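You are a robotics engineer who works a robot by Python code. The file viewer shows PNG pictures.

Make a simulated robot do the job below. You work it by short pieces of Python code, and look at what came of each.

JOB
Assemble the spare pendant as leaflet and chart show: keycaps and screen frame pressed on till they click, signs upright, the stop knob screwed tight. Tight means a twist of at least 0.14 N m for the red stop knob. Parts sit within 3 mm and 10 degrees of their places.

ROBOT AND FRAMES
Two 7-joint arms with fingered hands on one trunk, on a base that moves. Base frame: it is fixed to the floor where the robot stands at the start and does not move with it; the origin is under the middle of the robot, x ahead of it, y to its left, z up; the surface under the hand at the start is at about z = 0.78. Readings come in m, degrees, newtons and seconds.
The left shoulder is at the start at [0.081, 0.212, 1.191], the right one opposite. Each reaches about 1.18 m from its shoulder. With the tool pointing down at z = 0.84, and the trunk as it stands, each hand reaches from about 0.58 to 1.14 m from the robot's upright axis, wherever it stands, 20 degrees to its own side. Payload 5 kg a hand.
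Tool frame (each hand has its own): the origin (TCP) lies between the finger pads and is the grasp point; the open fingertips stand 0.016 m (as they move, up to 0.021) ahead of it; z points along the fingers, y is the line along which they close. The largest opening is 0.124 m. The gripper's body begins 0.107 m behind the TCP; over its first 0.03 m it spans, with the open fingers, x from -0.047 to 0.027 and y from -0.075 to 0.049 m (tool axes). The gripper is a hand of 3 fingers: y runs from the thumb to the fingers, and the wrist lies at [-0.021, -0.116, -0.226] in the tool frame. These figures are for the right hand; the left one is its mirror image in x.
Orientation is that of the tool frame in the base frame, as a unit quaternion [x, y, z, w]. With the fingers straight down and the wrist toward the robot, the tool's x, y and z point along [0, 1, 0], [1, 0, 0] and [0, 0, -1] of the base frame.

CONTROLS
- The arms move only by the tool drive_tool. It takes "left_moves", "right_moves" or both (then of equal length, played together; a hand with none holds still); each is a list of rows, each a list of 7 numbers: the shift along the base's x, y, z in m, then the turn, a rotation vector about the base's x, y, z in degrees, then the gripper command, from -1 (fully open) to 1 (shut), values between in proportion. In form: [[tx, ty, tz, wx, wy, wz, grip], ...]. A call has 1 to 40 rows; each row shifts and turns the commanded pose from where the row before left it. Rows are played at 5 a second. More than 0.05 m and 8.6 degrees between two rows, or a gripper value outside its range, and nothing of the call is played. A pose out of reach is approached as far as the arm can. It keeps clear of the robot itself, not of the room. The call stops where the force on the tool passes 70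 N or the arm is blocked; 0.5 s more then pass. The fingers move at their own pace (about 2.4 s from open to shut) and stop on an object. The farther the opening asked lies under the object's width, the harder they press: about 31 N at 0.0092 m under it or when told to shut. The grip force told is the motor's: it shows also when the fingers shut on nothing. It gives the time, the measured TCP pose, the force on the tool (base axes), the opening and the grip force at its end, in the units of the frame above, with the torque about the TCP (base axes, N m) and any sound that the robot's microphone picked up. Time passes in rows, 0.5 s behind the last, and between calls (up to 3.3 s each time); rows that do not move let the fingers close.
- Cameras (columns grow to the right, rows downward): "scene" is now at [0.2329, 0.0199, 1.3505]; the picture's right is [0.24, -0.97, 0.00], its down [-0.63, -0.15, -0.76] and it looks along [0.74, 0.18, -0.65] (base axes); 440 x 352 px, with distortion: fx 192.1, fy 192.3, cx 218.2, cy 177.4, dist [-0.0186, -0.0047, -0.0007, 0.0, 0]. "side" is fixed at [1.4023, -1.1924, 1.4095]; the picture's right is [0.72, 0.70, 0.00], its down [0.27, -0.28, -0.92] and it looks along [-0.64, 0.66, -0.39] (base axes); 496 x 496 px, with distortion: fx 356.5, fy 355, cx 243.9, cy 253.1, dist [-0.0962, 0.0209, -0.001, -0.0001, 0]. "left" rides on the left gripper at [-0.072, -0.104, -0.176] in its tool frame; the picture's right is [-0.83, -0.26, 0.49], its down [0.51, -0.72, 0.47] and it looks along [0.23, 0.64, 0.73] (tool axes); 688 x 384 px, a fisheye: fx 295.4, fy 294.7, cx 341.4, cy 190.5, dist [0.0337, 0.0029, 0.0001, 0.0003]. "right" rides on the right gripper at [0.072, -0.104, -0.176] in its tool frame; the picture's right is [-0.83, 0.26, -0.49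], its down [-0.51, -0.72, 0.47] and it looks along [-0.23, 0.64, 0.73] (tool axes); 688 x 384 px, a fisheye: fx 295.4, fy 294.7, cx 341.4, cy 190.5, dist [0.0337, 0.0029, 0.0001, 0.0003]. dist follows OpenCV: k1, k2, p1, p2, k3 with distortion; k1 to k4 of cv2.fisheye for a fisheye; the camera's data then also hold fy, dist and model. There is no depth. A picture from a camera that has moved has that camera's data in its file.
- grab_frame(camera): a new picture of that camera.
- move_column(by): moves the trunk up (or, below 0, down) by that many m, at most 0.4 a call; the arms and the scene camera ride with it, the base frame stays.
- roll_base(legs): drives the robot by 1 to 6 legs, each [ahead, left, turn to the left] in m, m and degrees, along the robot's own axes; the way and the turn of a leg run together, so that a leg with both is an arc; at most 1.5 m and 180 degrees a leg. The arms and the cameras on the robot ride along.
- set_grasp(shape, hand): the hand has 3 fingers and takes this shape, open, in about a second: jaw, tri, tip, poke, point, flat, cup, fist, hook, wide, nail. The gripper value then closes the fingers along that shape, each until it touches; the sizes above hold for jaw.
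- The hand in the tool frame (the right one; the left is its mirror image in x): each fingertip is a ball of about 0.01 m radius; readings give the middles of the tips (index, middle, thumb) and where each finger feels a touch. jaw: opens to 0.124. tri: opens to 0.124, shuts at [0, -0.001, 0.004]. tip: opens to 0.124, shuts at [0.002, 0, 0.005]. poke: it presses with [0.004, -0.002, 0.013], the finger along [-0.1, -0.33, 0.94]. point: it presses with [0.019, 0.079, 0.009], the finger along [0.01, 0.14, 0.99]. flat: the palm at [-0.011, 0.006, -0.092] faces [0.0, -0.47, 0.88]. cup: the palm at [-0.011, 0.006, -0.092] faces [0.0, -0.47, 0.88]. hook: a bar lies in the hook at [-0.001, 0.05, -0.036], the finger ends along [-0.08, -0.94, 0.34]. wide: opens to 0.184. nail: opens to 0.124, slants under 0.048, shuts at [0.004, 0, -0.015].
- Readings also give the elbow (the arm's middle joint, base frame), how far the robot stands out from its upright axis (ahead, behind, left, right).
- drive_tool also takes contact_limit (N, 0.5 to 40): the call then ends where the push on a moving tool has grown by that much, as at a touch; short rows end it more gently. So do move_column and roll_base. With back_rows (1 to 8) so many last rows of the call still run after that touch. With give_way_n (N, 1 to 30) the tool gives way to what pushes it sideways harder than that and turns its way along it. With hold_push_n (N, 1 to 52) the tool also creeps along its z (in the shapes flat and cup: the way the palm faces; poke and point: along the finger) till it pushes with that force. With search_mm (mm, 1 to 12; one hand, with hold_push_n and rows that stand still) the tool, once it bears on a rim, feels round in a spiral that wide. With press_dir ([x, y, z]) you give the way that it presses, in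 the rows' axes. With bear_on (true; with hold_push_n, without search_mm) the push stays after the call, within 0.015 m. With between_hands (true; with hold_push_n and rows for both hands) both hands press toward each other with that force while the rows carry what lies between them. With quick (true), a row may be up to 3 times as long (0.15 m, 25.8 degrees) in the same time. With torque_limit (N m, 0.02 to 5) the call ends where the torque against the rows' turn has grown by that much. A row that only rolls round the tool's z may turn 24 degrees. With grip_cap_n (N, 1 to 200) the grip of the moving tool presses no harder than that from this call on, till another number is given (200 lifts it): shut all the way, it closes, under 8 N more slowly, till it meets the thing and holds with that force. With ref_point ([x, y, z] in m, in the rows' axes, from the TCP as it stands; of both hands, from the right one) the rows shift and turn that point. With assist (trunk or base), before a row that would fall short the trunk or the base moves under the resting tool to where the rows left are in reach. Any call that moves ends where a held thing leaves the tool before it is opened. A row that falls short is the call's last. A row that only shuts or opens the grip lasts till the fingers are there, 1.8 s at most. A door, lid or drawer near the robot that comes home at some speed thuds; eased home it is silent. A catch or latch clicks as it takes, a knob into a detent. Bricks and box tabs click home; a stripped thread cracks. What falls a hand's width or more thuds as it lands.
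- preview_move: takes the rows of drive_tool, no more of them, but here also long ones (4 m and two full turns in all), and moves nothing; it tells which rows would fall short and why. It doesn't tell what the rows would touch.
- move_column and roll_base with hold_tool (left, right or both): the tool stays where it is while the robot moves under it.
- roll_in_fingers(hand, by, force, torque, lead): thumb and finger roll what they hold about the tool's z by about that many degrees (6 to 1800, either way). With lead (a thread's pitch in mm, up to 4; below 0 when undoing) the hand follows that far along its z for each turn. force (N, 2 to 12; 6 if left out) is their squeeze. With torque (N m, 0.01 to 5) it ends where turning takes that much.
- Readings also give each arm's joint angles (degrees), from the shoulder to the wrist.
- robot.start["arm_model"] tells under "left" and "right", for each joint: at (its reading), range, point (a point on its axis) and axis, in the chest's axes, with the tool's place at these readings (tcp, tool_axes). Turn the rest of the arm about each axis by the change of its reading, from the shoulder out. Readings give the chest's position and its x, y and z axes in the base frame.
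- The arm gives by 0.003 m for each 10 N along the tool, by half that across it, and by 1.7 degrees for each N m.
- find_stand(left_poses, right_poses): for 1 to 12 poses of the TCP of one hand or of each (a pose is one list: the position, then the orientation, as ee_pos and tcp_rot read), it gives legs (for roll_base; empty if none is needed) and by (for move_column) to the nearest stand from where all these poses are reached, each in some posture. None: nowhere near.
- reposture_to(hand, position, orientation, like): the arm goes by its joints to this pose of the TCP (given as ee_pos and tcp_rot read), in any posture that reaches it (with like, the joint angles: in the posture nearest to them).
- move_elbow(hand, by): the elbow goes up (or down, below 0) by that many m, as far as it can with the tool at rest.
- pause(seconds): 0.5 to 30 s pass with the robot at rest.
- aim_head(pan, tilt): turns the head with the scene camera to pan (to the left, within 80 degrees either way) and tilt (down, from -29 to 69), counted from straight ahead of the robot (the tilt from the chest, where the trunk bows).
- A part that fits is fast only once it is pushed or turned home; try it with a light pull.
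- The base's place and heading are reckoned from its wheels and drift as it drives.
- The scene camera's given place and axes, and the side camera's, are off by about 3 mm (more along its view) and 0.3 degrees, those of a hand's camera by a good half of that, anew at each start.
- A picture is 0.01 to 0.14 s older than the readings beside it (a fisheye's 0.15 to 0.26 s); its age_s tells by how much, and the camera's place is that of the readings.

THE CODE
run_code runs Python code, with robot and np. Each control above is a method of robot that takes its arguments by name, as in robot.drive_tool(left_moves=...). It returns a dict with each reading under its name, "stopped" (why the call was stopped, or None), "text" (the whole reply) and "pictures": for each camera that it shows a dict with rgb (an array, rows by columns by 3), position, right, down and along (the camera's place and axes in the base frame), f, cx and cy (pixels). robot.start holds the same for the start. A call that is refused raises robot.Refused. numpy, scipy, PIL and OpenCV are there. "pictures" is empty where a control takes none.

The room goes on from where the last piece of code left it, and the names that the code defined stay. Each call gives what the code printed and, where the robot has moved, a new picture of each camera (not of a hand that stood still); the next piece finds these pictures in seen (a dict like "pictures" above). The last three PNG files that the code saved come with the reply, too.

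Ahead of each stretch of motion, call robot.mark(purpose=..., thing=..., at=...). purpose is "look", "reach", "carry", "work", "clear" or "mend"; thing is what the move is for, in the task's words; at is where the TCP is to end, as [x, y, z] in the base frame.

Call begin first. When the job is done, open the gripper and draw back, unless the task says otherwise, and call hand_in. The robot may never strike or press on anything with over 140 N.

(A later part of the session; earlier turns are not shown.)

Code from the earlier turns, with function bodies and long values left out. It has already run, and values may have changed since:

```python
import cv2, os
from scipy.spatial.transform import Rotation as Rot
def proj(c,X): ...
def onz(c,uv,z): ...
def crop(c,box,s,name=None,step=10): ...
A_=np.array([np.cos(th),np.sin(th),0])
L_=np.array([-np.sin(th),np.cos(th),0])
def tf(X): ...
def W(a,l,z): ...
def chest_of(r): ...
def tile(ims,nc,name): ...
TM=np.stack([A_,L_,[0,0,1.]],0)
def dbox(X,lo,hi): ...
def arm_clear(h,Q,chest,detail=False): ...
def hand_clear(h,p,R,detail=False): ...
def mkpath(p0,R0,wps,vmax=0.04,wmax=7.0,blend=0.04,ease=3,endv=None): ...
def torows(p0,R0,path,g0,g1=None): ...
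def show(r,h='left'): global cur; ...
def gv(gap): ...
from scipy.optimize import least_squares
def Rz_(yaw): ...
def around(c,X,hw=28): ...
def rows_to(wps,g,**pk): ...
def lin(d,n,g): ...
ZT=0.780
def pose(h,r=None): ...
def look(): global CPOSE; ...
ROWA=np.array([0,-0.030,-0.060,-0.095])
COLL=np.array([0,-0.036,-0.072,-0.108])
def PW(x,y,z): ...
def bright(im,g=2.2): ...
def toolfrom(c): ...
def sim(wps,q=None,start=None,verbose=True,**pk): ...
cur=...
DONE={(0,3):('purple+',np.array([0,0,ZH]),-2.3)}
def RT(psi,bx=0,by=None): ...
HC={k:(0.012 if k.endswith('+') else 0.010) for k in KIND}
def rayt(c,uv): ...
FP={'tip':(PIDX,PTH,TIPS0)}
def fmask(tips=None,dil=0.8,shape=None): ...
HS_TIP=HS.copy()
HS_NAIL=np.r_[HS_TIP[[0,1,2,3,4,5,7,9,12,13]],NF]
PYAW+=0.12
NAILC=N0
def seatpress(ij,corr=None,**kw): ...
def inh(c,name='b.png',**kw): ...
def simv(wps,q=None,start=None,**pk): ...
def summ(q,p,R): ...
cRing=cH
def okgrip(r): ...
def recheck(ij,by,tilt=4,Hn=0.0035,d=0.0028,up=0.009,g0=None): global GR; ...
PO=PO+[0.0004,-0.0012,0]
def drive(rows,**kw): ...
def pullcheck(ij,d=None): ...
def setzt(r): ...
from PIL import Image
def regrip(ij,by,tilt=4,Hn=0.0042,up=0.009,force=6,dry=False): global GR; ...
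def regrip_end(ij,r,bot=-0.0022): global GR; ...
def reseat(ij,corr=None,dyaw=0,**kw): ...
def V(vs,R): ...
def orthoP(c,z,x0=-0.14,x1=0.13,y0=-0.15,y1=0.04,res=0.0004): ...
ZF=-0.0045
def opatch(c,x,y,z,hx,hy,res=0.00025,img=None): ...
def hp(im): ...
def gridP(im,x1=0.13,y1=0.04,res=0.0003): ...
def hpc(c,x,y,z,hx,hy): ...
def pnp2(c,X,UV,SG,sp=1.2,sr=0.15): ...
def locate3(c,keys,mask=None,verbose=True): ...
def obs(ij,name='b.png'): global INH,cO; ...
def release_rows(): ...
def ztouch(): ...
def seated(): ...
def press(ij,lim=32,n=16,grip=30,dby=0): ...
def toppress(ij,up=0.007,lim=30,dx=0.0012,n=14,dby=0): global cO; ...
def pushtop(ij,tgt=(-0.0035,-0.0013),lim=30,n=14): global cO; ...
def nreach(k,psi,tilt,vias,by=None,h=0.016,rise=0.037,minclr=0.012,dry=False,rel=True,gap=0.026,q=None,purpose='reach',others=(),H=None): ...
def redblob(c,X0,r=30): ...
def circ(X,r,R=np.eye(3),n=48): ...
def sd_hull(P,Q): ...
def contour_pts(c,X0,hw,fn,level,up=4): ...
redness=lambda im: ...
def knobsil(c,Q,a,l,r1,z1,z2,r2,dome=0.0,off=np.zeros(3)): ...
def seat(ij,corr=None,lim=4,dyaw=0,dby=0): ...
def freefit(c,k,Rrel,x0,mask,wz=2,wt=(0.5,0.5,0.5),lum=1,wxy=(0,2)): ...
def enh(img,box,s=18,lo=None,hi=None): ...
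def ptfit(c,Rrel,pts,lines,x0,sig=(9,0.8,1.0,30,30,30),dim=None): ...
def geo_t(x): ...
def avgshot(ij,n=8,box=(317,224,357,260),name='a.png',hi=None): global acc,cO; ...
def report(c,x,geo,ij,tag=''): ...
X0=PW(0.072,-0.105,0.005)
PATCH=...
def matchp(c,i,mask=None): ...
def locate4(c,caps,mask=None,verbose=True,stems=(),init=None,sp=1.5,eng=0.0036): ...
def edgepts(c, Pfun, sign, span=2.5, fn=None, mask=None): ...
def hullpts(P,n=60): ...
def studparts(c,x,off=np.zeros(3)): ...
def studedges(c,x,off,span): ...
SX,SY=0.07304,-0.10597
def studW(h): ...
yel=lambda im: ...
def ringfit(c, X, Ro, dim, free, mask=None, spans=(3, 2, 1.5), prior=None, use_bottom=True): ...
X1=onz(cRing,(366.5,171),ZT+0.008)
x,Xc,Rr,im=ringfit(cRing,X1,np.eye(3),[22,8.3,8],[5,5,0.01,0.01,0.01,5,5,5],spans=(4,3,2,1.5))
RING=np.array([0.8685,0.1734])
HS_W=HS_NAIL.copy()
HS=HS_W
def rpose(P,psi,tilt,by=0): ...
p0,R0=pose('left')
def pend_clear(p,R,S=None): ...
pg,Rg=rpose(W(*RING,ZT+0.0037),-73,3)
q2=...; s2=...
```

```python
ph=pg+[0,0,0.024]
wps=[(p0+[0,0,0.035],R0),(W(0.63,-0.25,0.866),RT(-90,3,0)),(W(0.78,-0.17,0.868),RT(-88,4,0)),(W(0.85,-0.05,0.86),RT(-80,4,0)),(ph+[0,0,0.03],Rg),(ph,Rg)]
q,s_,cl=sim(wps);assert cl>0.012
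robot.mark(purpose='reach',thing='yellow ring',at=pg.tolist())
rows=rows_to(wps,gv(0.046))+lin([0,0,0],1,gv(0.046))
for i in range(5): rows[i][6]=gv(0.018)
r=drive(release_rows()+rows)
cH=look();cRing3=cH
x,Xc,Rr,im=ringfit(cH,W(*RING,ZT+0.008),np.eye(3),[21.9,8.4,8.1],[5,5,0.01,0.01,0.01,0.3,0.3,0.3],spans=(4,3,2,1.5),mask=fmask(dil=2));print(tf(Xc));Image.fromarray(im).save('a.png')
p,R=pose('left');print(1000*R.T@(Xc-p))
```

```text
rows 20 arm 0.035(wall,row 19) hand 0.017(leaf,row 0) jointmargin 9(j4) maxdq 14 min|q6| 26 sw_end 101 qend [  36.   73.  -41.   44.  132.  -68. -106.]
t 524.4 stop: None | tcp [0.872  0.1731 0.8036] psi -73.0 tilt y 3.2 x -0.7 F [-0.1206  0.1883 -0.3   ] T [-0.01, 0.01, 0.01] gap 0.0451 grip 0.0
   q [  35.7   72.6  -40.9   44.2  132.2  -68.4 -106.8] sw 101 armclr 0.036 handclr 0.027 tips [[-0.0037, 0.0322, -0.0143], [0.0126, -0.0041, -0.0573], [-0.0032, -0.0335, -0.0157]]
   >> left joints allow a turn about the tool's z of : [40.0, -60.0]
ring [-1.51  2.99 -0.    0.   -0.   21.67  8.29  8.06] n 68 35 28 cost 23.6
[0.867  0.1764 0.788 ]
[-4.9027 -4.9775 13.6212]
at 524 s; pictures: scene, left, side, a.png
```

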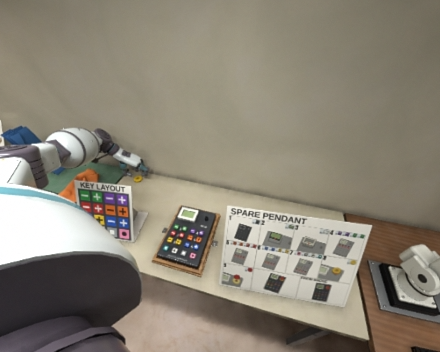

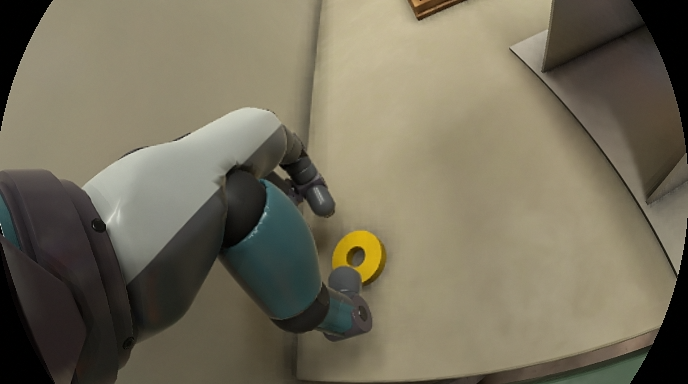

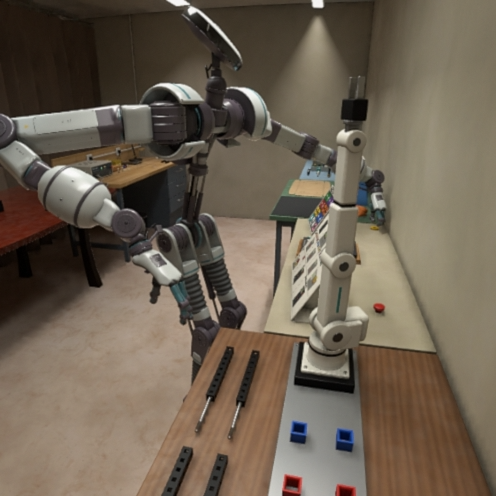

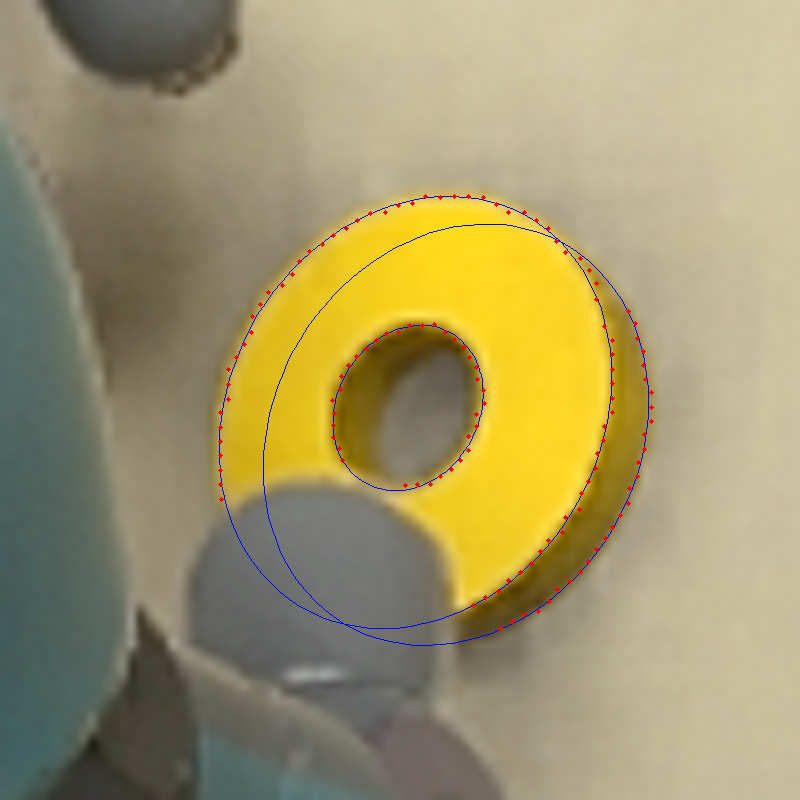

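```python
Xr=p+R@np.array([-0.0045,-0.0044,0.0145]);Rg=RT(-73,3,0);pg=Xr-Rg@np.array([-0.001,-0.0005,-0.0106]);print(tf(pg))
rows=rows_to([(pg+[0,0,0.011],Rg),(pg,Rg)],gv(0.047),vmax=0.008,ease=2,blend=0.003)+[[0,0,0,0,0,0,1]]*2
r=drive(rows,grip_cap_n=6,contact_limit=7)
cG=look();p,R=toolfrom(cG);cGr=cG
x,Xc,Rr,im=ringfit(cG,W(*tf(Xr)[:2],ZT+0.008),np.eye(3),[21.8,8.35,8.1],[5,5,1,1,1,0.1,0.1,0.1],spans=(4,3,2,1.5),mask=fmask(dil=2));Image.fromarray(im).save('a.png')
print(tf(Xc),1000*R.T@(Xc-p))
```

```text
[0.8692 0.1759 0.7766]
t 527.3 stop: None | tcp [0.8664 0.1759 0.7758] psi -73.3 tilt y 3.3 x 0.1 F [0.4625 0.19   1.    ] T [0.05, 0.01, -0.03] gap 0.0369 grip 6.0
   q [  36.1   70.1  -40.7   40.9  130.6  -68.8 -109. ] sw 100 armclr 0.023 handclr 0.032 tips [[-0.0042, 0.0283, -0.0159], [0.0131, -0.0057, -0.0641], [-0.003, -0.0301, -0.0164]]
   >> left_mean force : [0.13, 0.04, 0.76]
   >> left_touch : [[-0.0019, 0.0204, -0.0112], None, [-0.0007, -0.0218, -0.0102]]
   >> right_mean force : [0.13, -0.12, 0.15]
   >> left joints allow a turn about the tool's z of : [20.0, -60.0]
ring [-0.4  -0.82  1.66 -0.02 -0.17 21.8   8.36  8.11] n 30 36 22 cost 17.7
[0.8672 0.1751 0.7897] [  0.4843   0.0498 -12.6213]
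at 527 s; pictures: scene, left, side, a.png
```

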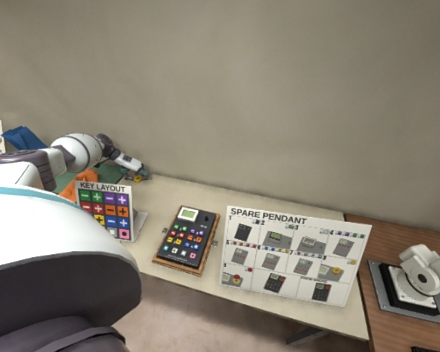

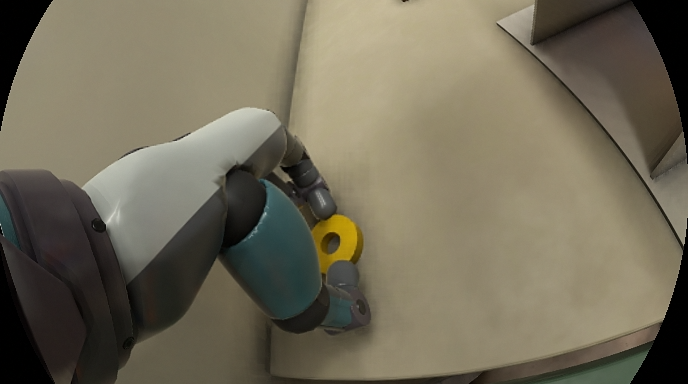

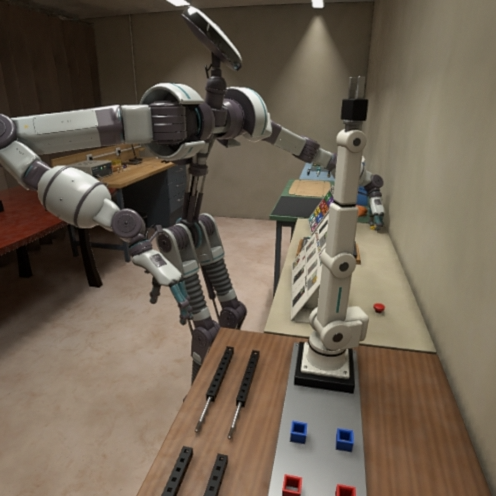

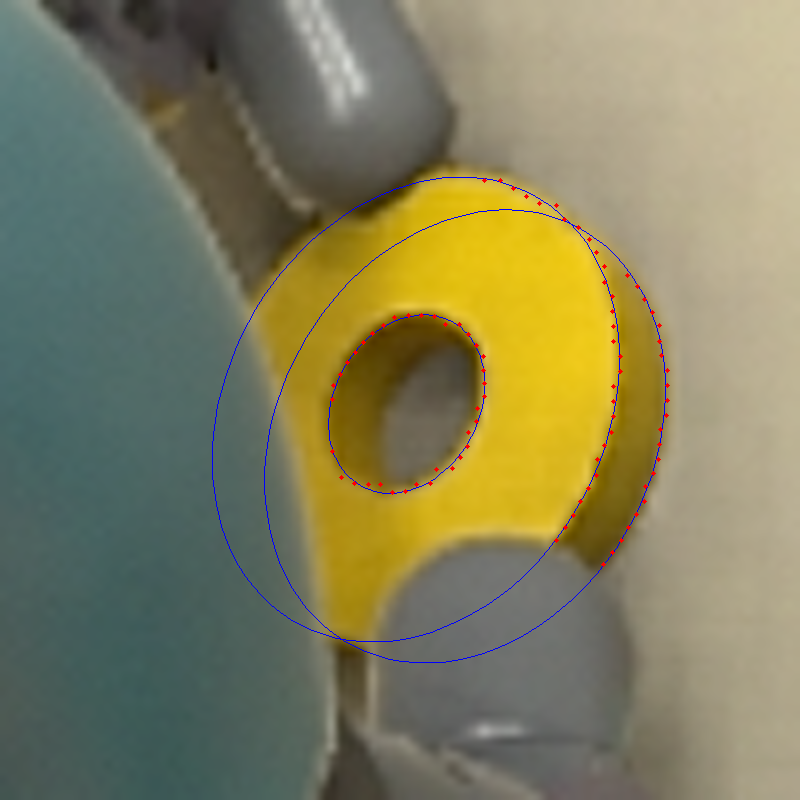

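```python
RX=np.array([0.0004,-0.0003,-0.0112]);RRo=R.T@np.eye(3)
p,R=pose('left');p1=p+[0,0,0.004];Rp=RT(-148,3.2,0);php=studW(0.0195+0.005+0.008)-Rp@RX;print(tf(php))
wps=[(p+[0,0,0.05],R),(W(0.85,-0.04,0.858),RT(-88,3.2,0)),(W(0.79,-0.19,0.868),RT(-118,3.2,0)),(php+[0,0,0.022],Rp),(php,Rp)]
q,s_,cl=sim(wps,start=(p1,R),vmax=0.033);assert cl>0.012
robot.mark(purpose='carry',thing='yellow ring',at=(studW(0.008)-Rp@RX).tolist())
r=drive([[0,0,0.004,0,0,0,1]]+torows(p1,R,mkpath(p1,R,wps,vmax=0.033),1)+lin([0,0,0],1,1))
cO=look();Image.fromarray(bright(cO['rgb'],1.3)).resize((1376,768),Image.LANCZOS).save('a.png')
```

```text
[ 0.7046 -0.2737  0.8399]
rows 21 arm 0.033(wall,row 12) hand 0.031(wall,row 0) jointmargin 30(j5) maxdq 6 min|q6| 59 sw_end 84 qend [  45.   64.  -50.  101.  103.  -83. -105.]
t 532.2 stop: None | tcp [ 0.7049 -0.2731  0.8413] psi -148.0 tilt y 2.9 x 0.0 F [ 0.0859 -0.0512 -0.7   ] T [0.0, 0.01, 0.01] gap 0.0361 grip 5.8
   q [  45.4   64.2  -50.1  100.7  102.4  -84.  -104.1] sw 83 armclr 0.055 handclr 0.096 tips [[-0.0038, 0.0276, -0.0142], [0.0132, -0.0033, -0.0703], [-0.0032, -0.0302, -0.0144]]
   >> left_touch : [[-0.0012, 0.0206, -0.0093], None, [-0.0004, -0.0213, -0.0092]]
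   >> left joints allow a turn about the tool's z of : [100.0, -80.0]
at 532 s; pictures: scene, left, side, a.png
```

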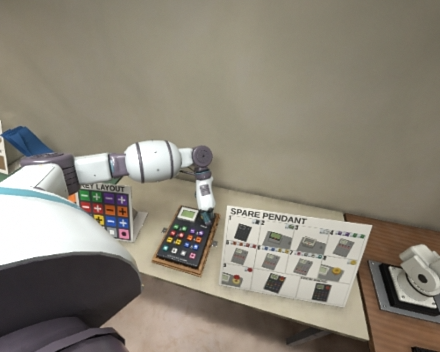

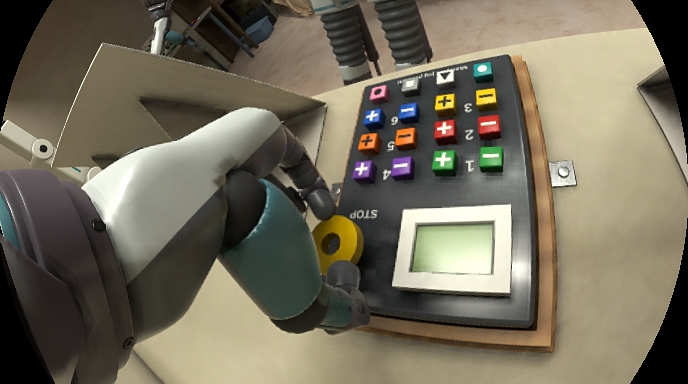

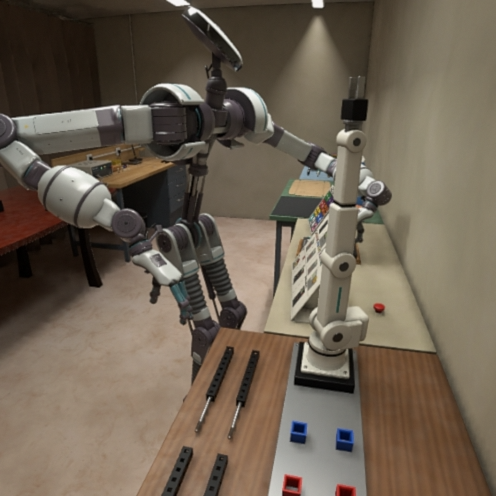

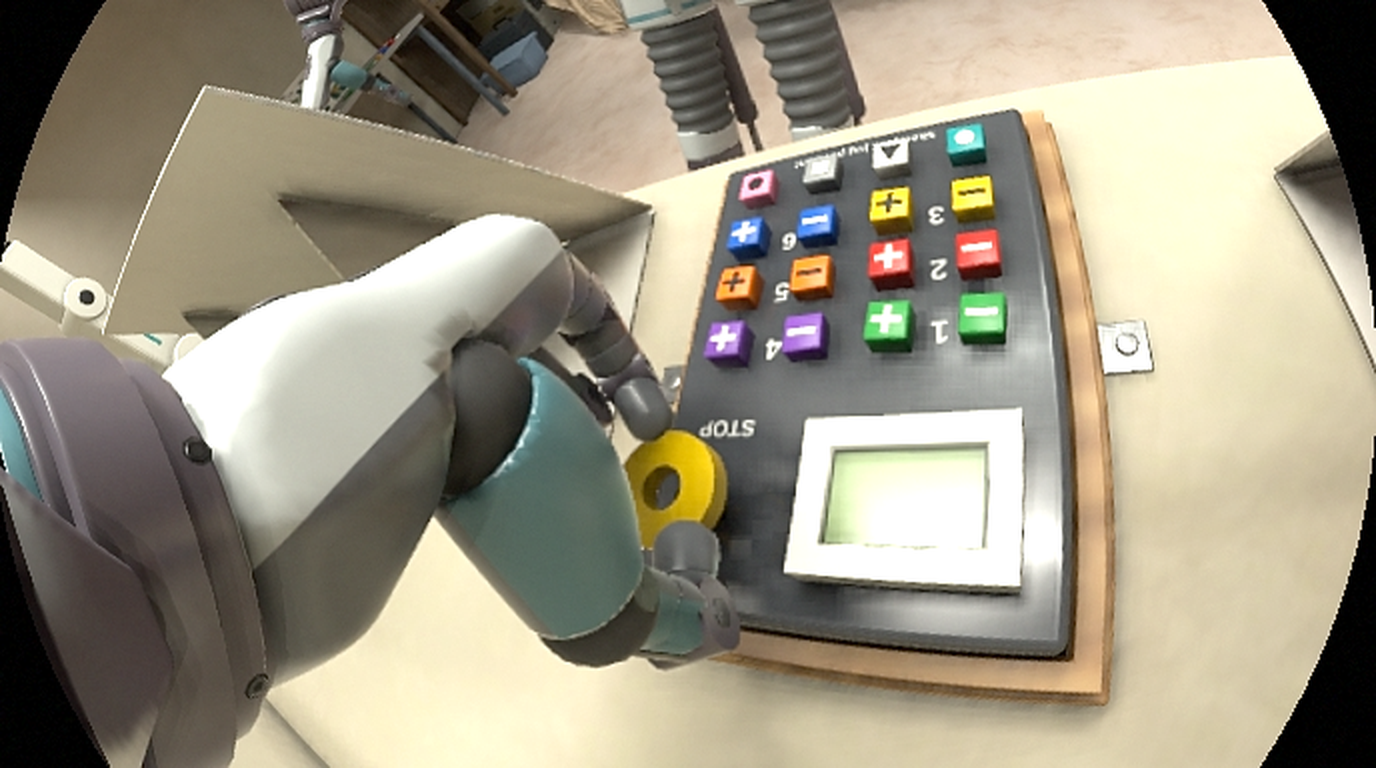

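```python
PATCH[6]=PATCH[6][:5]+(2.0,);PATCH[7]=PATCH[7][:5]+(2.0,)
def ringobs(name='a.png'):
    global cO,RX,RRo
    m=fmask(dil=2);cO=locate4(look(),list(DONE),m);p,R=toolfrom(cO)
    x,Xc,Rr,im=ringfit(cO,p+R@RX,R@RRo,[21.8,8.35,8.1],[3,3,0.8,3,3,0.05,0.05,0.05],spans=(3,2,1.5),mask=m);Image.fromarray(im).save(name)
    top=1000*Rz_(PYAW).T@(Xc-studW(0));bot=1000*Rz_(PYAW).T@(Xc-Rr[:,2]*0.008-studW(0))
    print('tcp',tf(p),'ring in tool',np.round(1000*R.T@(Xc-p),2),'top',np.round(top,2),'bottom',np.round(bot,2),'normal tilt',np.round(np.degrees(TM@Rr[:,2])[:2],1));return top,bot
top,bot=ringobs();cAllR=cO
```

```text
pnp4 shift [1.41 0.86 0.95] rot [0.11 0.03 0.35] 03:0.17 02:0.39 00:0.10 10:0.09 12:0.31 01:0.19 13:0.38 11:0.05 20:0.12 22:0.32 21:0.19 23:0.10 30:0.27 31:0.06 32:0.34 33:0.30 p2:0.26 p4:0.21 p5:0.27 p6:1.44 p8:0.14 p9:0.18 p10:0.26
ring [ 0.88  1.58  3.38  1.77  0.7  21.8   8.35  8.1 ] n 28 32 15 cost 25.7
tcp [ 0.7061 -0.2733  0.8412] ring in tool [ -0.31  -1.89 -14.61] top [ 2.43  1.9  37.18] bottom [ 2.31  2.22 29.19] normal tilt [ 0.9 -2.3]
at 532 s; pictures: a.png
```

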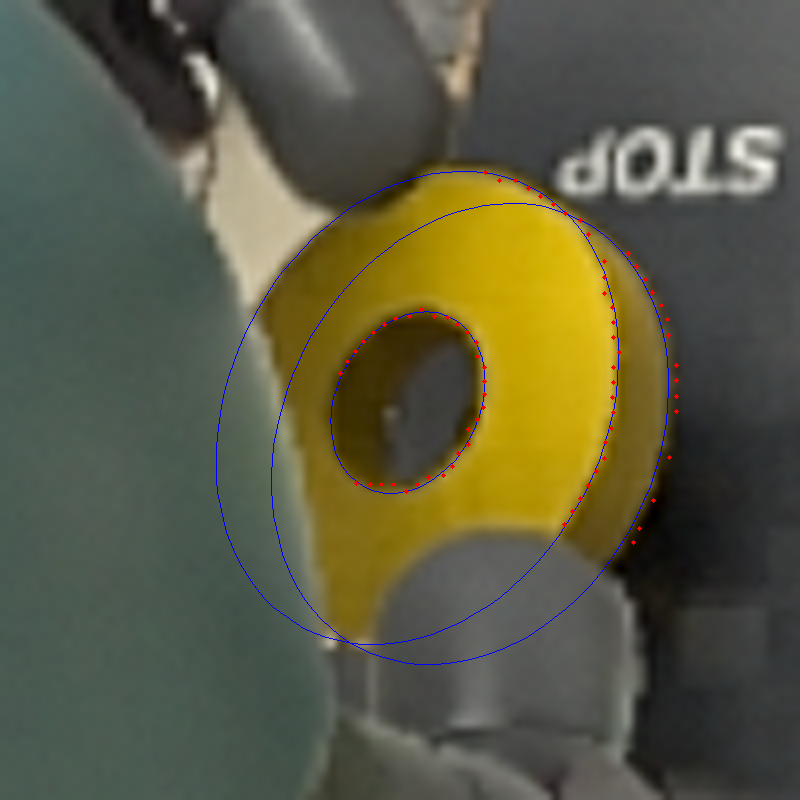

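```python
RX=np.array([0.001,0.0,-0.0115]);p,R=toolfrom(cO);off=Rz_(PYAW).T@(p+R@RX-studW(0));print(off*1000)
d=-Rz_(PYAW)@np.r_[off[:2],0];zb=off[2]-0.008
rows=lin(d+[0,0,-0.003],1,1)+lin([0,0,-(zb-0.003-0.011)],3,1)+lin([0,0,-0.015],10,1)
r=drive(rows,contact_limit=4)
top,bot=ringobs();p,R=toolfrom(cO);print('by touch model',1000*Rz_(PYAW).T@(p+R@RX-studW(0)))
```

```text
[ 1.5977 -0.3248 34.1373]
t 535.5 stop: stopped in row 14 (left hand): the force on the tool changed by as much as was asked; the commanded pose now lies on the row's line, as far along as the tool got | tcp [ 0.7038 -0.2736  0.8144] psi -148.0 tilt y 2.9 x 0.0 F [-0.0347  0.1371  2.9   ] T [0.04, -0.01, 0.02] gap 0.0362 grip 5.8
   q [  45.    63.3  -51.9   98.8  101.5  -82.3 -105.6] sw 84 armclr 0.040 handclr 0.105 tips [[-0.0038, 0.0276, -0.0142], [0.0132, -0.0033, -0.0703], [-0.0032, -0.0302, -0.0144]]
   >> left_touch : [[-0.0012, 0.0215, -0.01], None, [0.0, -0.0219, -0.01]]
   >> left joints allow a turn about the tool's z of : [100.0, -80.0]
   >> stopped in row 14 (left hand) : the force on the tool changed by as much as was asked; the commanded pose now lies on the row's line, as far along as the tool got
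pnp4 shift [0.47 0.91 0.98] rot [ 0.09 -0.03  0.24] 03:0.10 02:0.37 00:0.07 10:0.09 12:0.33 01:0.13 13:0.32 11:0.13 20:0.08 22:0.31 21:0.24 23:0.08 30:0.26 31:0.15 32:0.46 33:0.34 p2:0.31 p4:0.17 p5:0.27 p6:1.69 p9:0.27 p10:0.30
ring [-0.33 -0.12  0.37 -0.21  0.27 21.81  8.34  8.1 ] n 30 27 19 cost 16.4
tcp [ 0.705  -0.2732  0.816 ] ring in tool [  0.95   0.34 -11.87] top [ 0.13 -0.36  9.29] bottom [ 0.08 -0.3   1.29] normal tilt [ 0.4 -0.4]
by touch model [ 0.459  -0.2363  8.923 ]
at 535 s; pictures: scene, left, side, a.png
```

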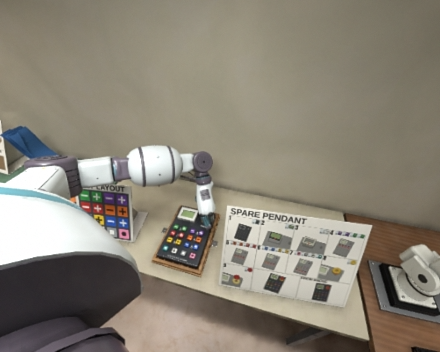

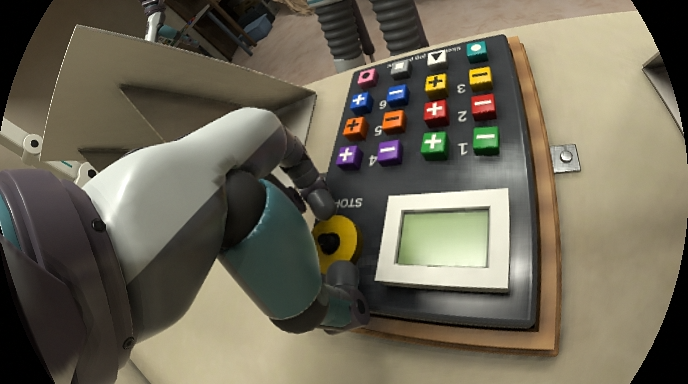

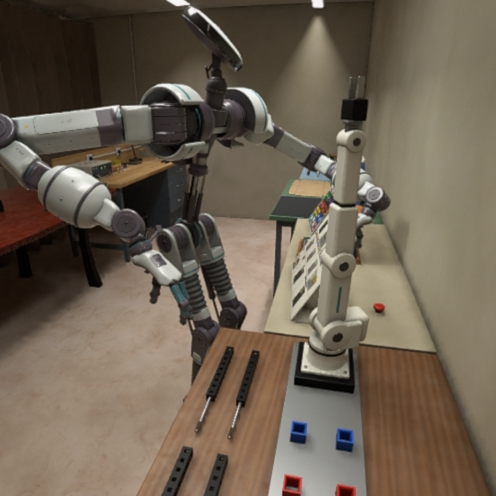

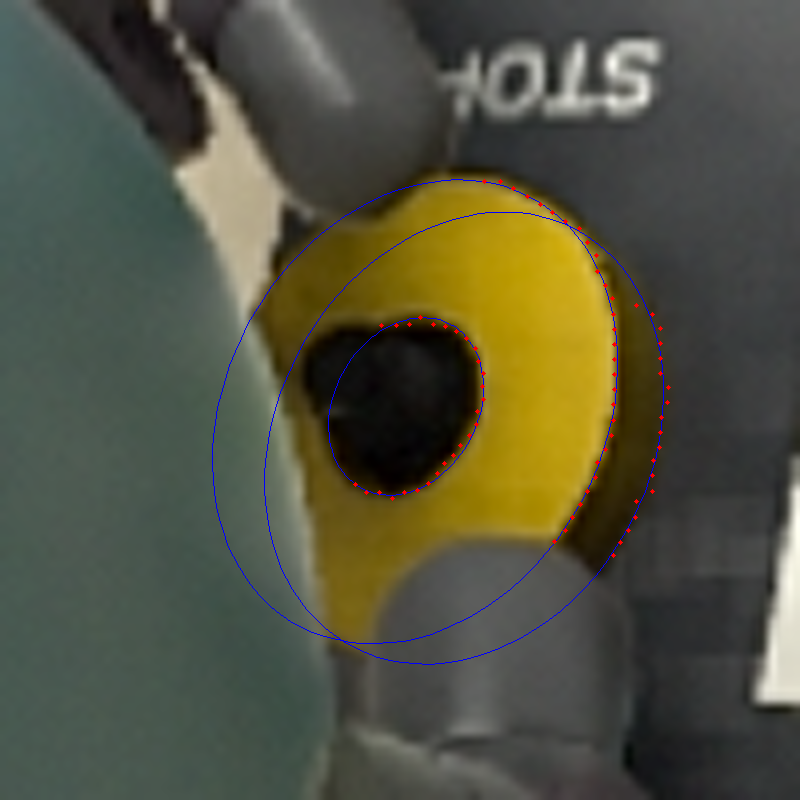

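```python
print(HS_TIP);print(FP['tip'][2]);HS=HS_TIP.copy()
p0,R0=pose('left');pup=p0+W(0.004,-0.004,0.058);KP=np.array([0.797,-0.688])
for psi in (-110,-100,-90,-80,-70):
    Rg=RT(psi,0,0);pg=W(*KP,ZT+0.017)-Rg@np.array([-0.002,0,0.003])
    print(psi,end=' ');q2,s2,_=sim([(pup,R0),(W(0.80,-0.38,0.87),RT((psi-148)/2+10,1,0)),(W(0.815,-0.55,0.86),Rg),(pg+[0,0,0.045],Rg),(pg,Rg)])
    print('     at knob: arm',arm_clear('left',q2,chest_of(cur),True),'hand',hand_clear('left',pg,Rg,True))
Rg=RT(-85,0,0);pg=W(*KP,ZT+0.017)-Rg@np.array([-0.002,0,0.003]);q2,s2,_=sim([(pup,R0),(W(0.80,-0.38,0.87),RT(-105,1,0)),(W(0.815,-0.55,0.86),Rg),(pg+[0,0,0.045],Rg),(pg,Rg)])
for psi in (-20,-40,-60,-90,-120,-150,-180,-200):
    Rp=RT(psi,0,0);pp=studW(0.008+0.017)-Rp@np.array([-0.002,0,0.003])
    print(psi,pend_clear(pp,Rp),end=' ');q3,s3,_=sim([(pg+[0,0,0.05],Rg),(W(0.815,-0.55,0.86),Rg),(W(0.80,-0.38,0.885),Rg),(pp+[0,0,0.04],Rg),(pp,Rg),(pp,RT((psi-85)/2,0,0)),(pp,Rp)],q2,s2)
```

```text
[[-0.021 -0.083 -0.182  0.043]
 [-0.015 -0.05  -0.14   0.038]
 [-0.01  -0.02  -0.118  0.037]
 [-0.008  0.015 -0.105  0.034]
 [ 0.012  0.04  -0.09   0.016]
 [-0.018  0.04  -0.09   0.016]
 [ 0.004  0.045 -0.05   0.013]
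 [-0.016  0.04  -0.045  0.013]
 [ 0.002  0.032 -0.02   0.011]
 [ 0.    -0.055 -0.11   0.022]
 [ 0.    -0.05  -0.055  0.016]
 [ 0.    -0.035 -0.022  0.013]
 [ 0.072 -0.104 -0.176  0.028]
 [ 0.03  -0.095 -0.18   0.02 ]]
[[-0.0031  0.0145  0.005 ]
 [ 0.0132 -0.0037 -0.0673]
 [-0.0007 -0.0165  0.0026]]
-110 rows 18 arm 0.001(wall,row 10) hand 0.034(wall,row 10) jointmargin 30(j6) maxdq 6 min|q6| 66 sw_end 59 qend [ 62.  24. -59.  73.  81. -66. -57.]
     at knob: arm {'leaf': 0.025, 'leafb': 0.047, 'chart': 0.168, 'chartb': 0.213, 'wall': 0.016, 'toy': 0.336, 'table': 0.169, 'pend': 0.134} hand {'leaf': 0.104, 'leafb': 0.069, 'chart': 0.549, 'chartb': 0.592, 'wall': 0.049, 'toy': 0.232}
-100 rows 18 arm 0.015(leaf,row 17) hand 0.046(wall,row 9) jointmargin 30(j6) maxdq 6 min|q6| 61 sw_end 59 qend [ 60.  25. -59.  78.  76. -61. -45.]
     at knob: arm {'leaf': 0.015, 'leafb': 0.04, 'chart': 0.152, 'chartb': 0.196, 'wall': 0.033, 'toy': 0.345, 'table': 0.166, 'pend': 0.128} hand {'leaf': 0.086, 'leafb': 0.059, 'chart': 0.553, 'chartb': 0.595, 'wall': 0.062, 'toy': 0.233}
-90 rows 19 arm 0.006(leaf,row 18) hand 0.039(leafb,row 18) jointmargin 30(j6) maxdq 7 min|q6| 57 sw_end 59 qend [ 59.  27. -59.  81.  69. -57. -32.]
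     at knob: arm {'leaf': 0.006, 'leafb': 0.033, 'chart': 0.139, 'chartb': 0.182, 'wall': 0.051, 'toy': 0.351, 'table': 0.164, 'pend': 0.123} hand {'leaf': 0.068, 'leafb': 0.039, 'chart': 0.561, 'chartb': 0.603, 'wall': 0.076, 'toy': 0.234}
-80 rows 20 arm -0.003(leaf,row 18) hand 0.021(leafb,row 19) jointmargin 30(j6) maxdq 9 min|q6| 55 sw_end 59 qend [ 57.  28. -59.  85.  60. -55. -17.]
     at knob: arm {'leaf': -0.003, 'leafb': 0.024, 'chart': 0.131, 'chartb': 0.173, 'wall': 0.071, 'toy': 0.354, 'table': 0.161, 'pend': 0.118} hand {'leaf': 0.052, 'leafb': 0.021, 'chart': 0.573, 'chartb': 0.615, 'wall': 0.091, 'toy': 0.234}
-70 rows 20 arm -0.013(leaf,row 18) hand 0.005(leafb,row 19) jointmargin 30(j6) maxdq 12 min|q6| 55 sw_end 57 qend [ 56.  28. -58.  88.  50. -55.  -3.]
     at knob: arm {'leaf': -0.012, 'leafb': 0.01, 'chart': 0.127, 'chartb': 0.167, 'wall': 0.091, 'toy': 0.353, 'table': 0.157, 'pend': 0.113} hand {'leaf': 0.038, 'leafb': 0.005, 'chart': 0.573, 'chartb': 0.617, 'wall': 0.093, 'toy': 0.235}
rows 19 arm 0.002(leaf,row 18) hand 0.030(leafb,row 18) jointmargin 30(j6) maxdq 8 min|q6| 56 sw_end 59 qend [ 58.  27. -59.  83.  65. -56. -25.]
-20 {'frame': 32.2, 'caps': 37.3} rows 26 arm 0.002(leaf,row 0) hand 0.032(leafb,row 0) jointmargin 15(j4) maxdq 16 min|q6| 30 sw_end 95 qend [ 18.  77. -39. 128.  22. -52.  65.]
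-40 {'frame': 26.7, 'caps': 42.7} rows 23 arm 0.002(leaf,row 0) hand 0.032(leafb,row 0) jointmargin 19(j4) maxdq 16 min|q6| 30 sw_end 101 qend [ 22.  80. -43. 125.  36. -37.  41.]
-60 {'frame': 24.0, 'caps': 50.0} rows 20 arm 0.002(leaf,row 0) hand 0.032(leafb,row 0) jointmargin 24(j4) maxdq 13 min|q6| 30 sw_end 102 qend [ 29.  81. -48. 120.  65. -30.   0.]
-90 {'frame': 23.2, 'caps': 64.8} rows 17 arm 0.002(leaf,row 0) hand 0.032(leafb,row 0) jointmargin 29(j4) maxdq 5 min|q6| 41 sw_end 96 qend [ 34.  77. -47. 112.  98. -44. -54.]
-120 {'frame': 24.7, 'caps': 51.7} rows 22 arm 0.002(leaf,row 0) hand 0.032(leafb,row 0) jointmargin 28(j4) maxdq 8 min|q6| 41 sw_end 88 qend [ 40.  69. -47. 104. 104. -67. -82.]
-150 {'frame': 31.7, 'caps': 40.5} rows 26 arm 0.002(leaf,row 0) hand 0.032(leafb,row 0) jointmargin 26(j6) maxdq 8 min|q6| 41 sw_end 82 qend [  47.   63.  -51.  100.  101.  -88. -103.]
-180 {'frame': 42.6, 'caps': 37.2} rows 30 arm 0.002(leaf,row 0) hand 0.032(leafb,row 0) jointmargin 11(j6) maxdq 8 min|q6| 42 sw_end 79 qend [  53.   58.  -56.   99.   94. -104. -123.]
-200 {'frame': 34.5, 'caps': 38.9} rows 33 arm 0.002(leaf,row 0) hand 0.032(leafb,row 0) jointmargin 3(j6) maxdq 8 min|q6| 42 sw_end 79 qend [  56.   56.  -61.  101.   88. -111. -137.]
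at 535 s; pictures: none, as the robot has not moved
```

```python
HS=HS_TIP.copy();HS[[6,8],1]+=0.01;HS[[10,11],1]-=0.008
out=[]
for psi in (-102,-106):
  Rg=RT(psi,0,0);pg=W(*KP,ZT+0.017)-Rg@np.array([-0.002,0,0.003])
  for a1,ps1,a2,ps2,tl in ((0.77,-115,0.79,-100,2),(0.76,-115,0.785,-100,0),(0.78,-110,0.795,-98,3),(0.77,-120,0.785,-104,3)):
    print(psi,a1,ps1,a2,ps2,tl,end=' ');q2,s2,_=sim([(pup,R0),(W(a1,-0.38,0.868),RT(ps1,tl,0)),(W(a2,-0.55,0.858),RT(ps2,tl,0)),(pg+[0,0,0.045],Rg),(pg,Rg)])
  print(arm_clear('left',q2,chest_of(cur),True),hand_clear('left',pg,Rg,True))
```

```text
-102 0.77 -115 0.79 -100 2 rows 18 arm 0.017(leaf,row 17) hand 0.059(wall,row 16) jointmargin 30(j6) maxdq 7 min|q6| 62 sw_end 58 qend [ 60.  25. -59.  77.  77. -62. -48.]
-102 0.76 -115 0.785 -100 0 rows 18 arm 0.017(leaf,row 17) hand 0.059(wall,row 16) jointmargin 30(j6) maxdq 7 min|q6| 62 sw_end 59 qend [ 61.  25. -59.  77.  77. -62. -48.]
-102 0.78 -110 0.795 -98 3 rows 19 arm 0.017(leaf,row 18) hand 0.059(wall,row 17) jointmargin 30(j6) maxdq 7 min|q6| 62 sw_end 58 qend [ 61.  25. -59.  77.  77. -62. -48.]
-102 0.77 -120 0.785 -104 3 rows 17 arm 0.016(leaf,row 16) hand 0.059(wall,row 15) jointmargin 30(j6) maxdq 7 min|q6| 62 sw_end 58 qend [ 60.  25. -58.  77.  77. -62. -48.]
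{'leaf': 0.016, 'leafb': 0.04, 'chart': 0.156, 'chartb': 0.199, 'wall': 0.03, 'toy': 0.343, 'table': 0.166, 'pend': 0.127} {'leaf': 0.089, 'leafb': 0.063, 'chart': 0.552, 'chartb': 0.594, 'wall': 0.059, 'toy': 0.226}
-106 0.77 -115 0.79 -100 2 rows 18 arm 0.021(leaf,row 17) hand 0.054(wall,row 16) jointmargin 30(j6) maxdq 7 min|q6| 64 sw_end 58 qend [ 61.  24. -59.  75.  79. -64. -53.]
-106 0.76 -115 0.785 -100 0 rows 18 arm 0.021(leaf,row 17) hand 0.054(wall,row 16) jointmargin 30(j6) maxdq 7 min|q6| 64 sw_end 59 qend [ 61.  24. -59.  75.  79. -64. -53.]
-106 0.78 -110 0.795 -98 3 rows 19 arm 0.021(leaf,row 18) hand 0.054(wall,row 17) jointmargin 30(j6) maxdq 7 min|q6| 62 sw_end 59 qend [ 61.  24. -59.  75.  79. -64. -53.]
-106 0.77 -120 0.785 -104 3 rows 17 arm 0.020(leaf,row 16) hand 0.054(wall,row 15) jointmargin 30(j6) maxdq 7 min|q6| 64 sw_end 58 qend [ 61.  24. -59.  75.  79. -64. -53.]
{'leaf': 0.02, 'leafb': 0.043, 'chart': 0.162, 'chartb': 0.206, 'wall': 0.023, 'toy': 0.34, 'table': 0.167, 'pend': 0.13} {'leaf': 0.097, 'leafb': 0.071, 'chart': 0.55, 'chartb': 0.593, 'wall': 0.054, 'toy': 0.227}
at 535 s; pictures: none, as the robot has not moved
```

```python
Rg=RT(-106,0,0);pg=W(*KP,ZT+0.017)-Rg@np.array([-0.002,0,0.003]);p0,R0=pose('left')
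robot.mark(purpose='clear',thing='yellow ring',at=W(0.765,-0.37,0.868).tolist())
g=gv(0.046);wps=[(p0+[0,0,0.042],R0),(W(0.765,-0.37,0.868),RT(-118,1,0))]
HS=HS_W;q,s_,cl=sim(wps);assert cl>0.015
r=drive([[0,0,0,0,0,0,g],[0,0,0.002,0,0,0,g]]+rows_to(wps,g))
cRingOn=look()
if r['stopped'] is None:
    robot.mark(purpose='reach',thing='red stop knob',at=pg.tolist())
    r=robot.set_grasp(shape='tip',hand='left');show(r)
    HS=HS_TIP.copy();HS[[6,8],1]+=0.01;HS[[10,11],1]-=0.008
    wps=[(W(0.787,-0.55,0.858),RT(-101,1,0)),(pg+[0,0,0.05],Rg),(pg+[0,0,0.028],Rg)]
    q,s_,cl=sim(wps);assert cl>0.015
    r=drive(rows_to(wps,gv(0.056))+lin([0,0,0],1,gv(0.056)))
    cH=look()
Image.fromarray(bright(cRingOn['rgb'],1.2)).resize((1376,768),Image.LANCZOS).save('a.png')
```

```text
rows 8 arm 0.043(wall,row 7) hand 0.052(leafb,row 5) jointmargin 31(j6) maxdq 7 min|q6| 72 sw_end 76 qend [ 50.  58. -49.  98.  99. -72. -73.]
t 538.8 stop: None | tcp [ 0.7634 -0.3673  0.8696] psi -118.3 tilt y 0.9 x 0.2 F [0.8358 1.5973 0.9   ] T [0.04, 0.03, 0.02] gap 0.0454 grip 0.0
   q [ 50.4  58.  -49.4  98.7  98.5 -72.2 -73.3] sw 76 armclr 0.043 handclr 0.058 tips [[-0.0032, 0.0331, -0.0139], [0.0129, -0.0036, -0.0568], [-0.0014, -0.0342, -0.0159]]
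   >> left joints allow a turn about the tool's z of : [130.0, -160.0]
t 539.6 stop: None | tcp [ 0.7634 -0.3673  0.8696] psi -118.3 tilt y 1.0 x 0.2 F [ 0.1024  0.1718 -0.8   ] T [0.01, -0.02, -0.04] gap 0.1175 grip 0.0
   q [ 50.3  58.1 -49.3  98.7  98.5 -72.1 -73.4] sw 76 armclr 0.043 handclr 0.058 tips [[0.0001, 0.069, 0.0041], [0.0129, -0.0036, -0.0568], [-0.0013, -0.0699, 0.003]]
rows 12 arm 0.022(wall,row 10) hand 0.054(wall,row 10) jointmargin 43(j6) maxdq 6 min|q6| 65 sw_end 59 qend [ 62.  25. -59.  78.  79. -65. -50.]
t 542.7 stop: None | tcp [ 0.7999 -0.6905  0.8287] psi -105.5 tilt y 0.2 x -0.1 F [0.8738 0.294  0.2   ] T [0.02, 0.02, -0.03] gap 0.0558 grip 0.0
   q [ 62.3  25.1 -58.4  77.6  78.9 -65.  -49.6] sw 58 armclr 0.022 handclr 0.054 tips [[0.0, 0.0379, 0.0051], [0.0134, -0.0039, -0.0558], [0.0008, -0.039, 0.0042]]
   >> left joints allow a turn about the tool's z of : [130.0, -180.0]
at 543 s; pictures: scene, left, side, a.png
```

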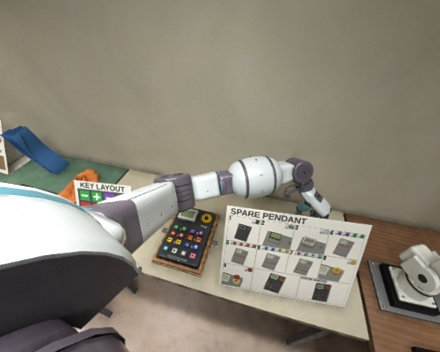

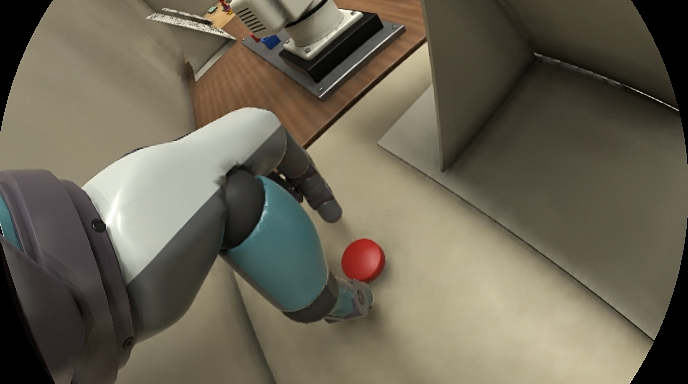

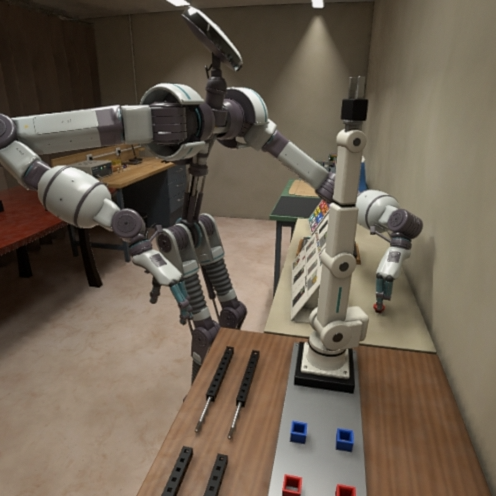

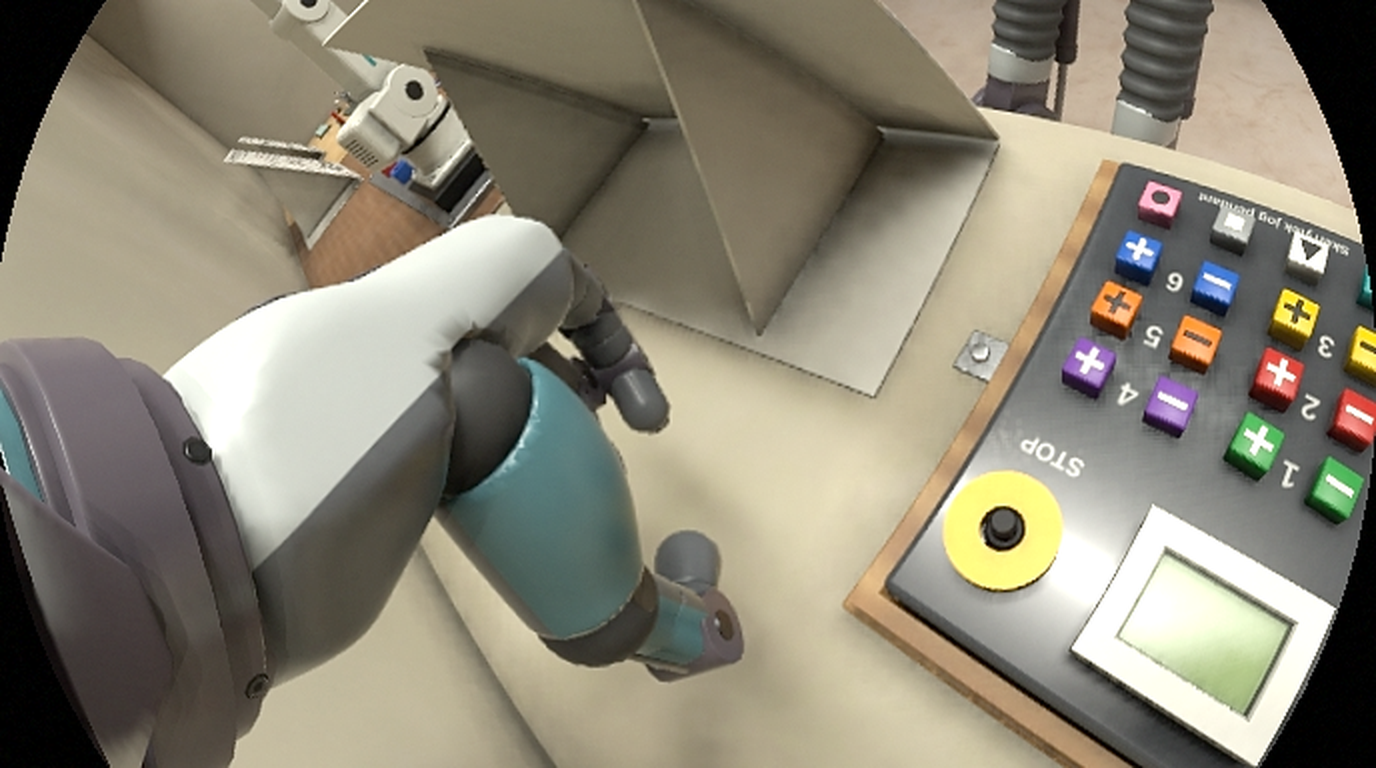

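```python
cRl=locate4(cRingOn,list(DONE),None)
x,Xc,Rr,im0=ringfit(cRl,studW(0.008),np.eye(3),[21.9,8.4,8.1],[3,3,2,3,3,0.2,0.3,0.1],spans=(3,2,1.5),use_bottom=False);print('ring top centre',1000*Rz_(PYAW).T@(Xc-studW(0)))
KR,KH,KT,KNR=0.0178,0.0088,0.0215,0.0102
red2=lambda im:255*(im[...,0]-im[...,1]+3)/(im[...,0]+im[...,1]+25)
def knobfit(c,X,Ro,sig,mask=None,spans=(3,2,1.5),name=None,dimsig=(0.02,0.02),s=9,inner=True):
    x=np.r_[0,0,0,0,0,KR*1000,KH*1000];x0=x.copy();sg=np.r_[sig,dimsig]
    def geo(x):
        Rr=Rot.from_rotvec(np.radians(x[3]*A_+x[4]*L_)).as_matrix()@Ro;Xc=X+W(*x[:3])/1000
        return Xc,Rr,proj(c,circ(Xc,x[5]/1000,Rr,96)),proj(c,circ(Xc-Rr[:,2]*x[6]/1000,x[5]/1000,Rr,96)),proj(c,circ(Xc-Rr[:,2]*KT,KNR,Rr,48))
    for span in spans:
        Xc,Rr,to,bo,ne=geo(x);P,N=hullpts(np.r_[to,bo],110);k=sd_hull(ne,P)>2
        Q1,w1=edgepts(c,(P[k],N[k]),-1,span,red2,mask);Q1=Q1[w1>0.4*np.median(w1)]
        P,N=hullpts(to,90);k=sd_hull(np.r_[to,bo],P)<-3;Q2,w2=edgepts(c,(P[k],N[k]),-1,span,lambda im:im[...,0],mask)
        P,N=hullpts(ne,40);k=sd_hull(np.r_[to,bo],P)>1.5;Q3,w3=edgepts(c,(P[k],N[k]),-1,span,red2,mask) if k.any() else (np.zeros((0,2)),0)
        def f(x):
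            Xc,Rr,to,bo,ne=geo(x);o=[sd_hull(np.r_[to,bo],Q1)/0.4]
            if inner and len(Q2): o.append(sd_hull(to,Q2)/0.8)
            if len(Q3): o.append(sd_hull(ne,Q3)/0.8)
            return np.concatenate(o+[(x-x0)/sg*2])
        so=least_squares(f,x,loss='soft_l1');x=so.x
    Xc,Rr,to,bo,ne=geo(x);b=around(c,Xc-Rr[:,2]*0.006,40);im=crop(bright(c['rgb'],1.3),b,s,None,0)
    for P in (to,bo,ne): cv2.polylines(im,[np.round((P-b[:2]+0.5)*s).astype(np.int32)],True,(0,255,255),1)
    for Q in (Q1,Q2,Q3):
        for u in Q: cv2.circle(im,tuple(int(v) for v in np.round((u-b[:2]+0.5)*s)),2,(0,0,255),-1)
    if name: Image.fromarray(im).save(name)
    print('knob',np.round(x,2),'n',len(Q1),len(Q2),len(Q3),'cost %.1f'%so.cost);return x,Xc,Rr,im
cK5=cH
X0=onz(cH,(362,258),ZT+KT)
x,Xc,Rr,im=knobfit(cH,X0,np.eye(3),(5,5,0.5,0.01,0.01),spans=(4,3,2,1.5),dimsig=(1,1));p,R=pose('left');print(tf(Xc),1000*R.T@(Xc-p))
tile([im0[40:760,40:760],im],2,'a.png')
```

```text
pnp4 shift [-0.18  0.17  0.11] rot [ 0.06 -0.05  0.46] 03:0.22 02:0.10 12:0.32 01:0.21 13:0.37 11:0.16 22:0.15 21:0.34 23:0.20 31:0.19 32:0.60 33:0.41 p2:0.11 p3:0.09 p4:0.08 p5:0.18 p6:1.50 p8:0.22 p9:0.26 p10:0.25
Traceback (most recent call last):
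  File "code274", line 2, in <module>
    x,Xc,Rr,im0=ringfit(cRl,studW(0.008),np.eye(3),[21.9,8.4,8.1],[3,3,2,3,3,0.2,0.3,0.1],spans=(3,2,1.5),use_bottom=False);print('ring top centre',1000*Rz_(PYAW).T@(Xc-studW(0)))
                ~~~~~~~^^^^^^^^^^^^^^^^^^^^^^^^^^^^^^^^^^^^^^^^^^^^^^^^^^^^^^^^^^^^^^^^^^^^^^^^^^^^^^^^^^^^^^^^^^^^^^^^^^^^
  File "code263", line 13, in ringfit
    Pb,Nb=hullpts(bo,90);kb=sd_hull(to,Pb)>3;Q3,w3=edgepts(c,(Pb[kb],Nb[kb]),-1,span,lambda im:255*yel(im)/(im.mean(2)+20),mask)
                                                   ~~~~~~~^^^^^^^^^^^^^^^^^^^^^^^^^^^^^^^^^^^^^^^^^^^^^^^^^^^^^^^^^^^^^^^^^^^^^^
  File "code261", line 5, in edgepts
    v=cv2.remap(g,Q[...,0],Q[...,1],cv2.INTER_CUBIC);d=cv2.GaussianBlur(np.gradient(v,axis=1)*sign,(9,1),2.0);i=d.argmax(1);ok=(i>2)&(i<len(t)-3)
cv2.error: OpenCV(4.12.0) /io/opencv/modules/imgproc/src/imgwarp.cpp:1703: error: (-215:Assertion failed) !_map1.empty() in function 'remap'
at 543 s; pictures: none, as the robot has not moved
```

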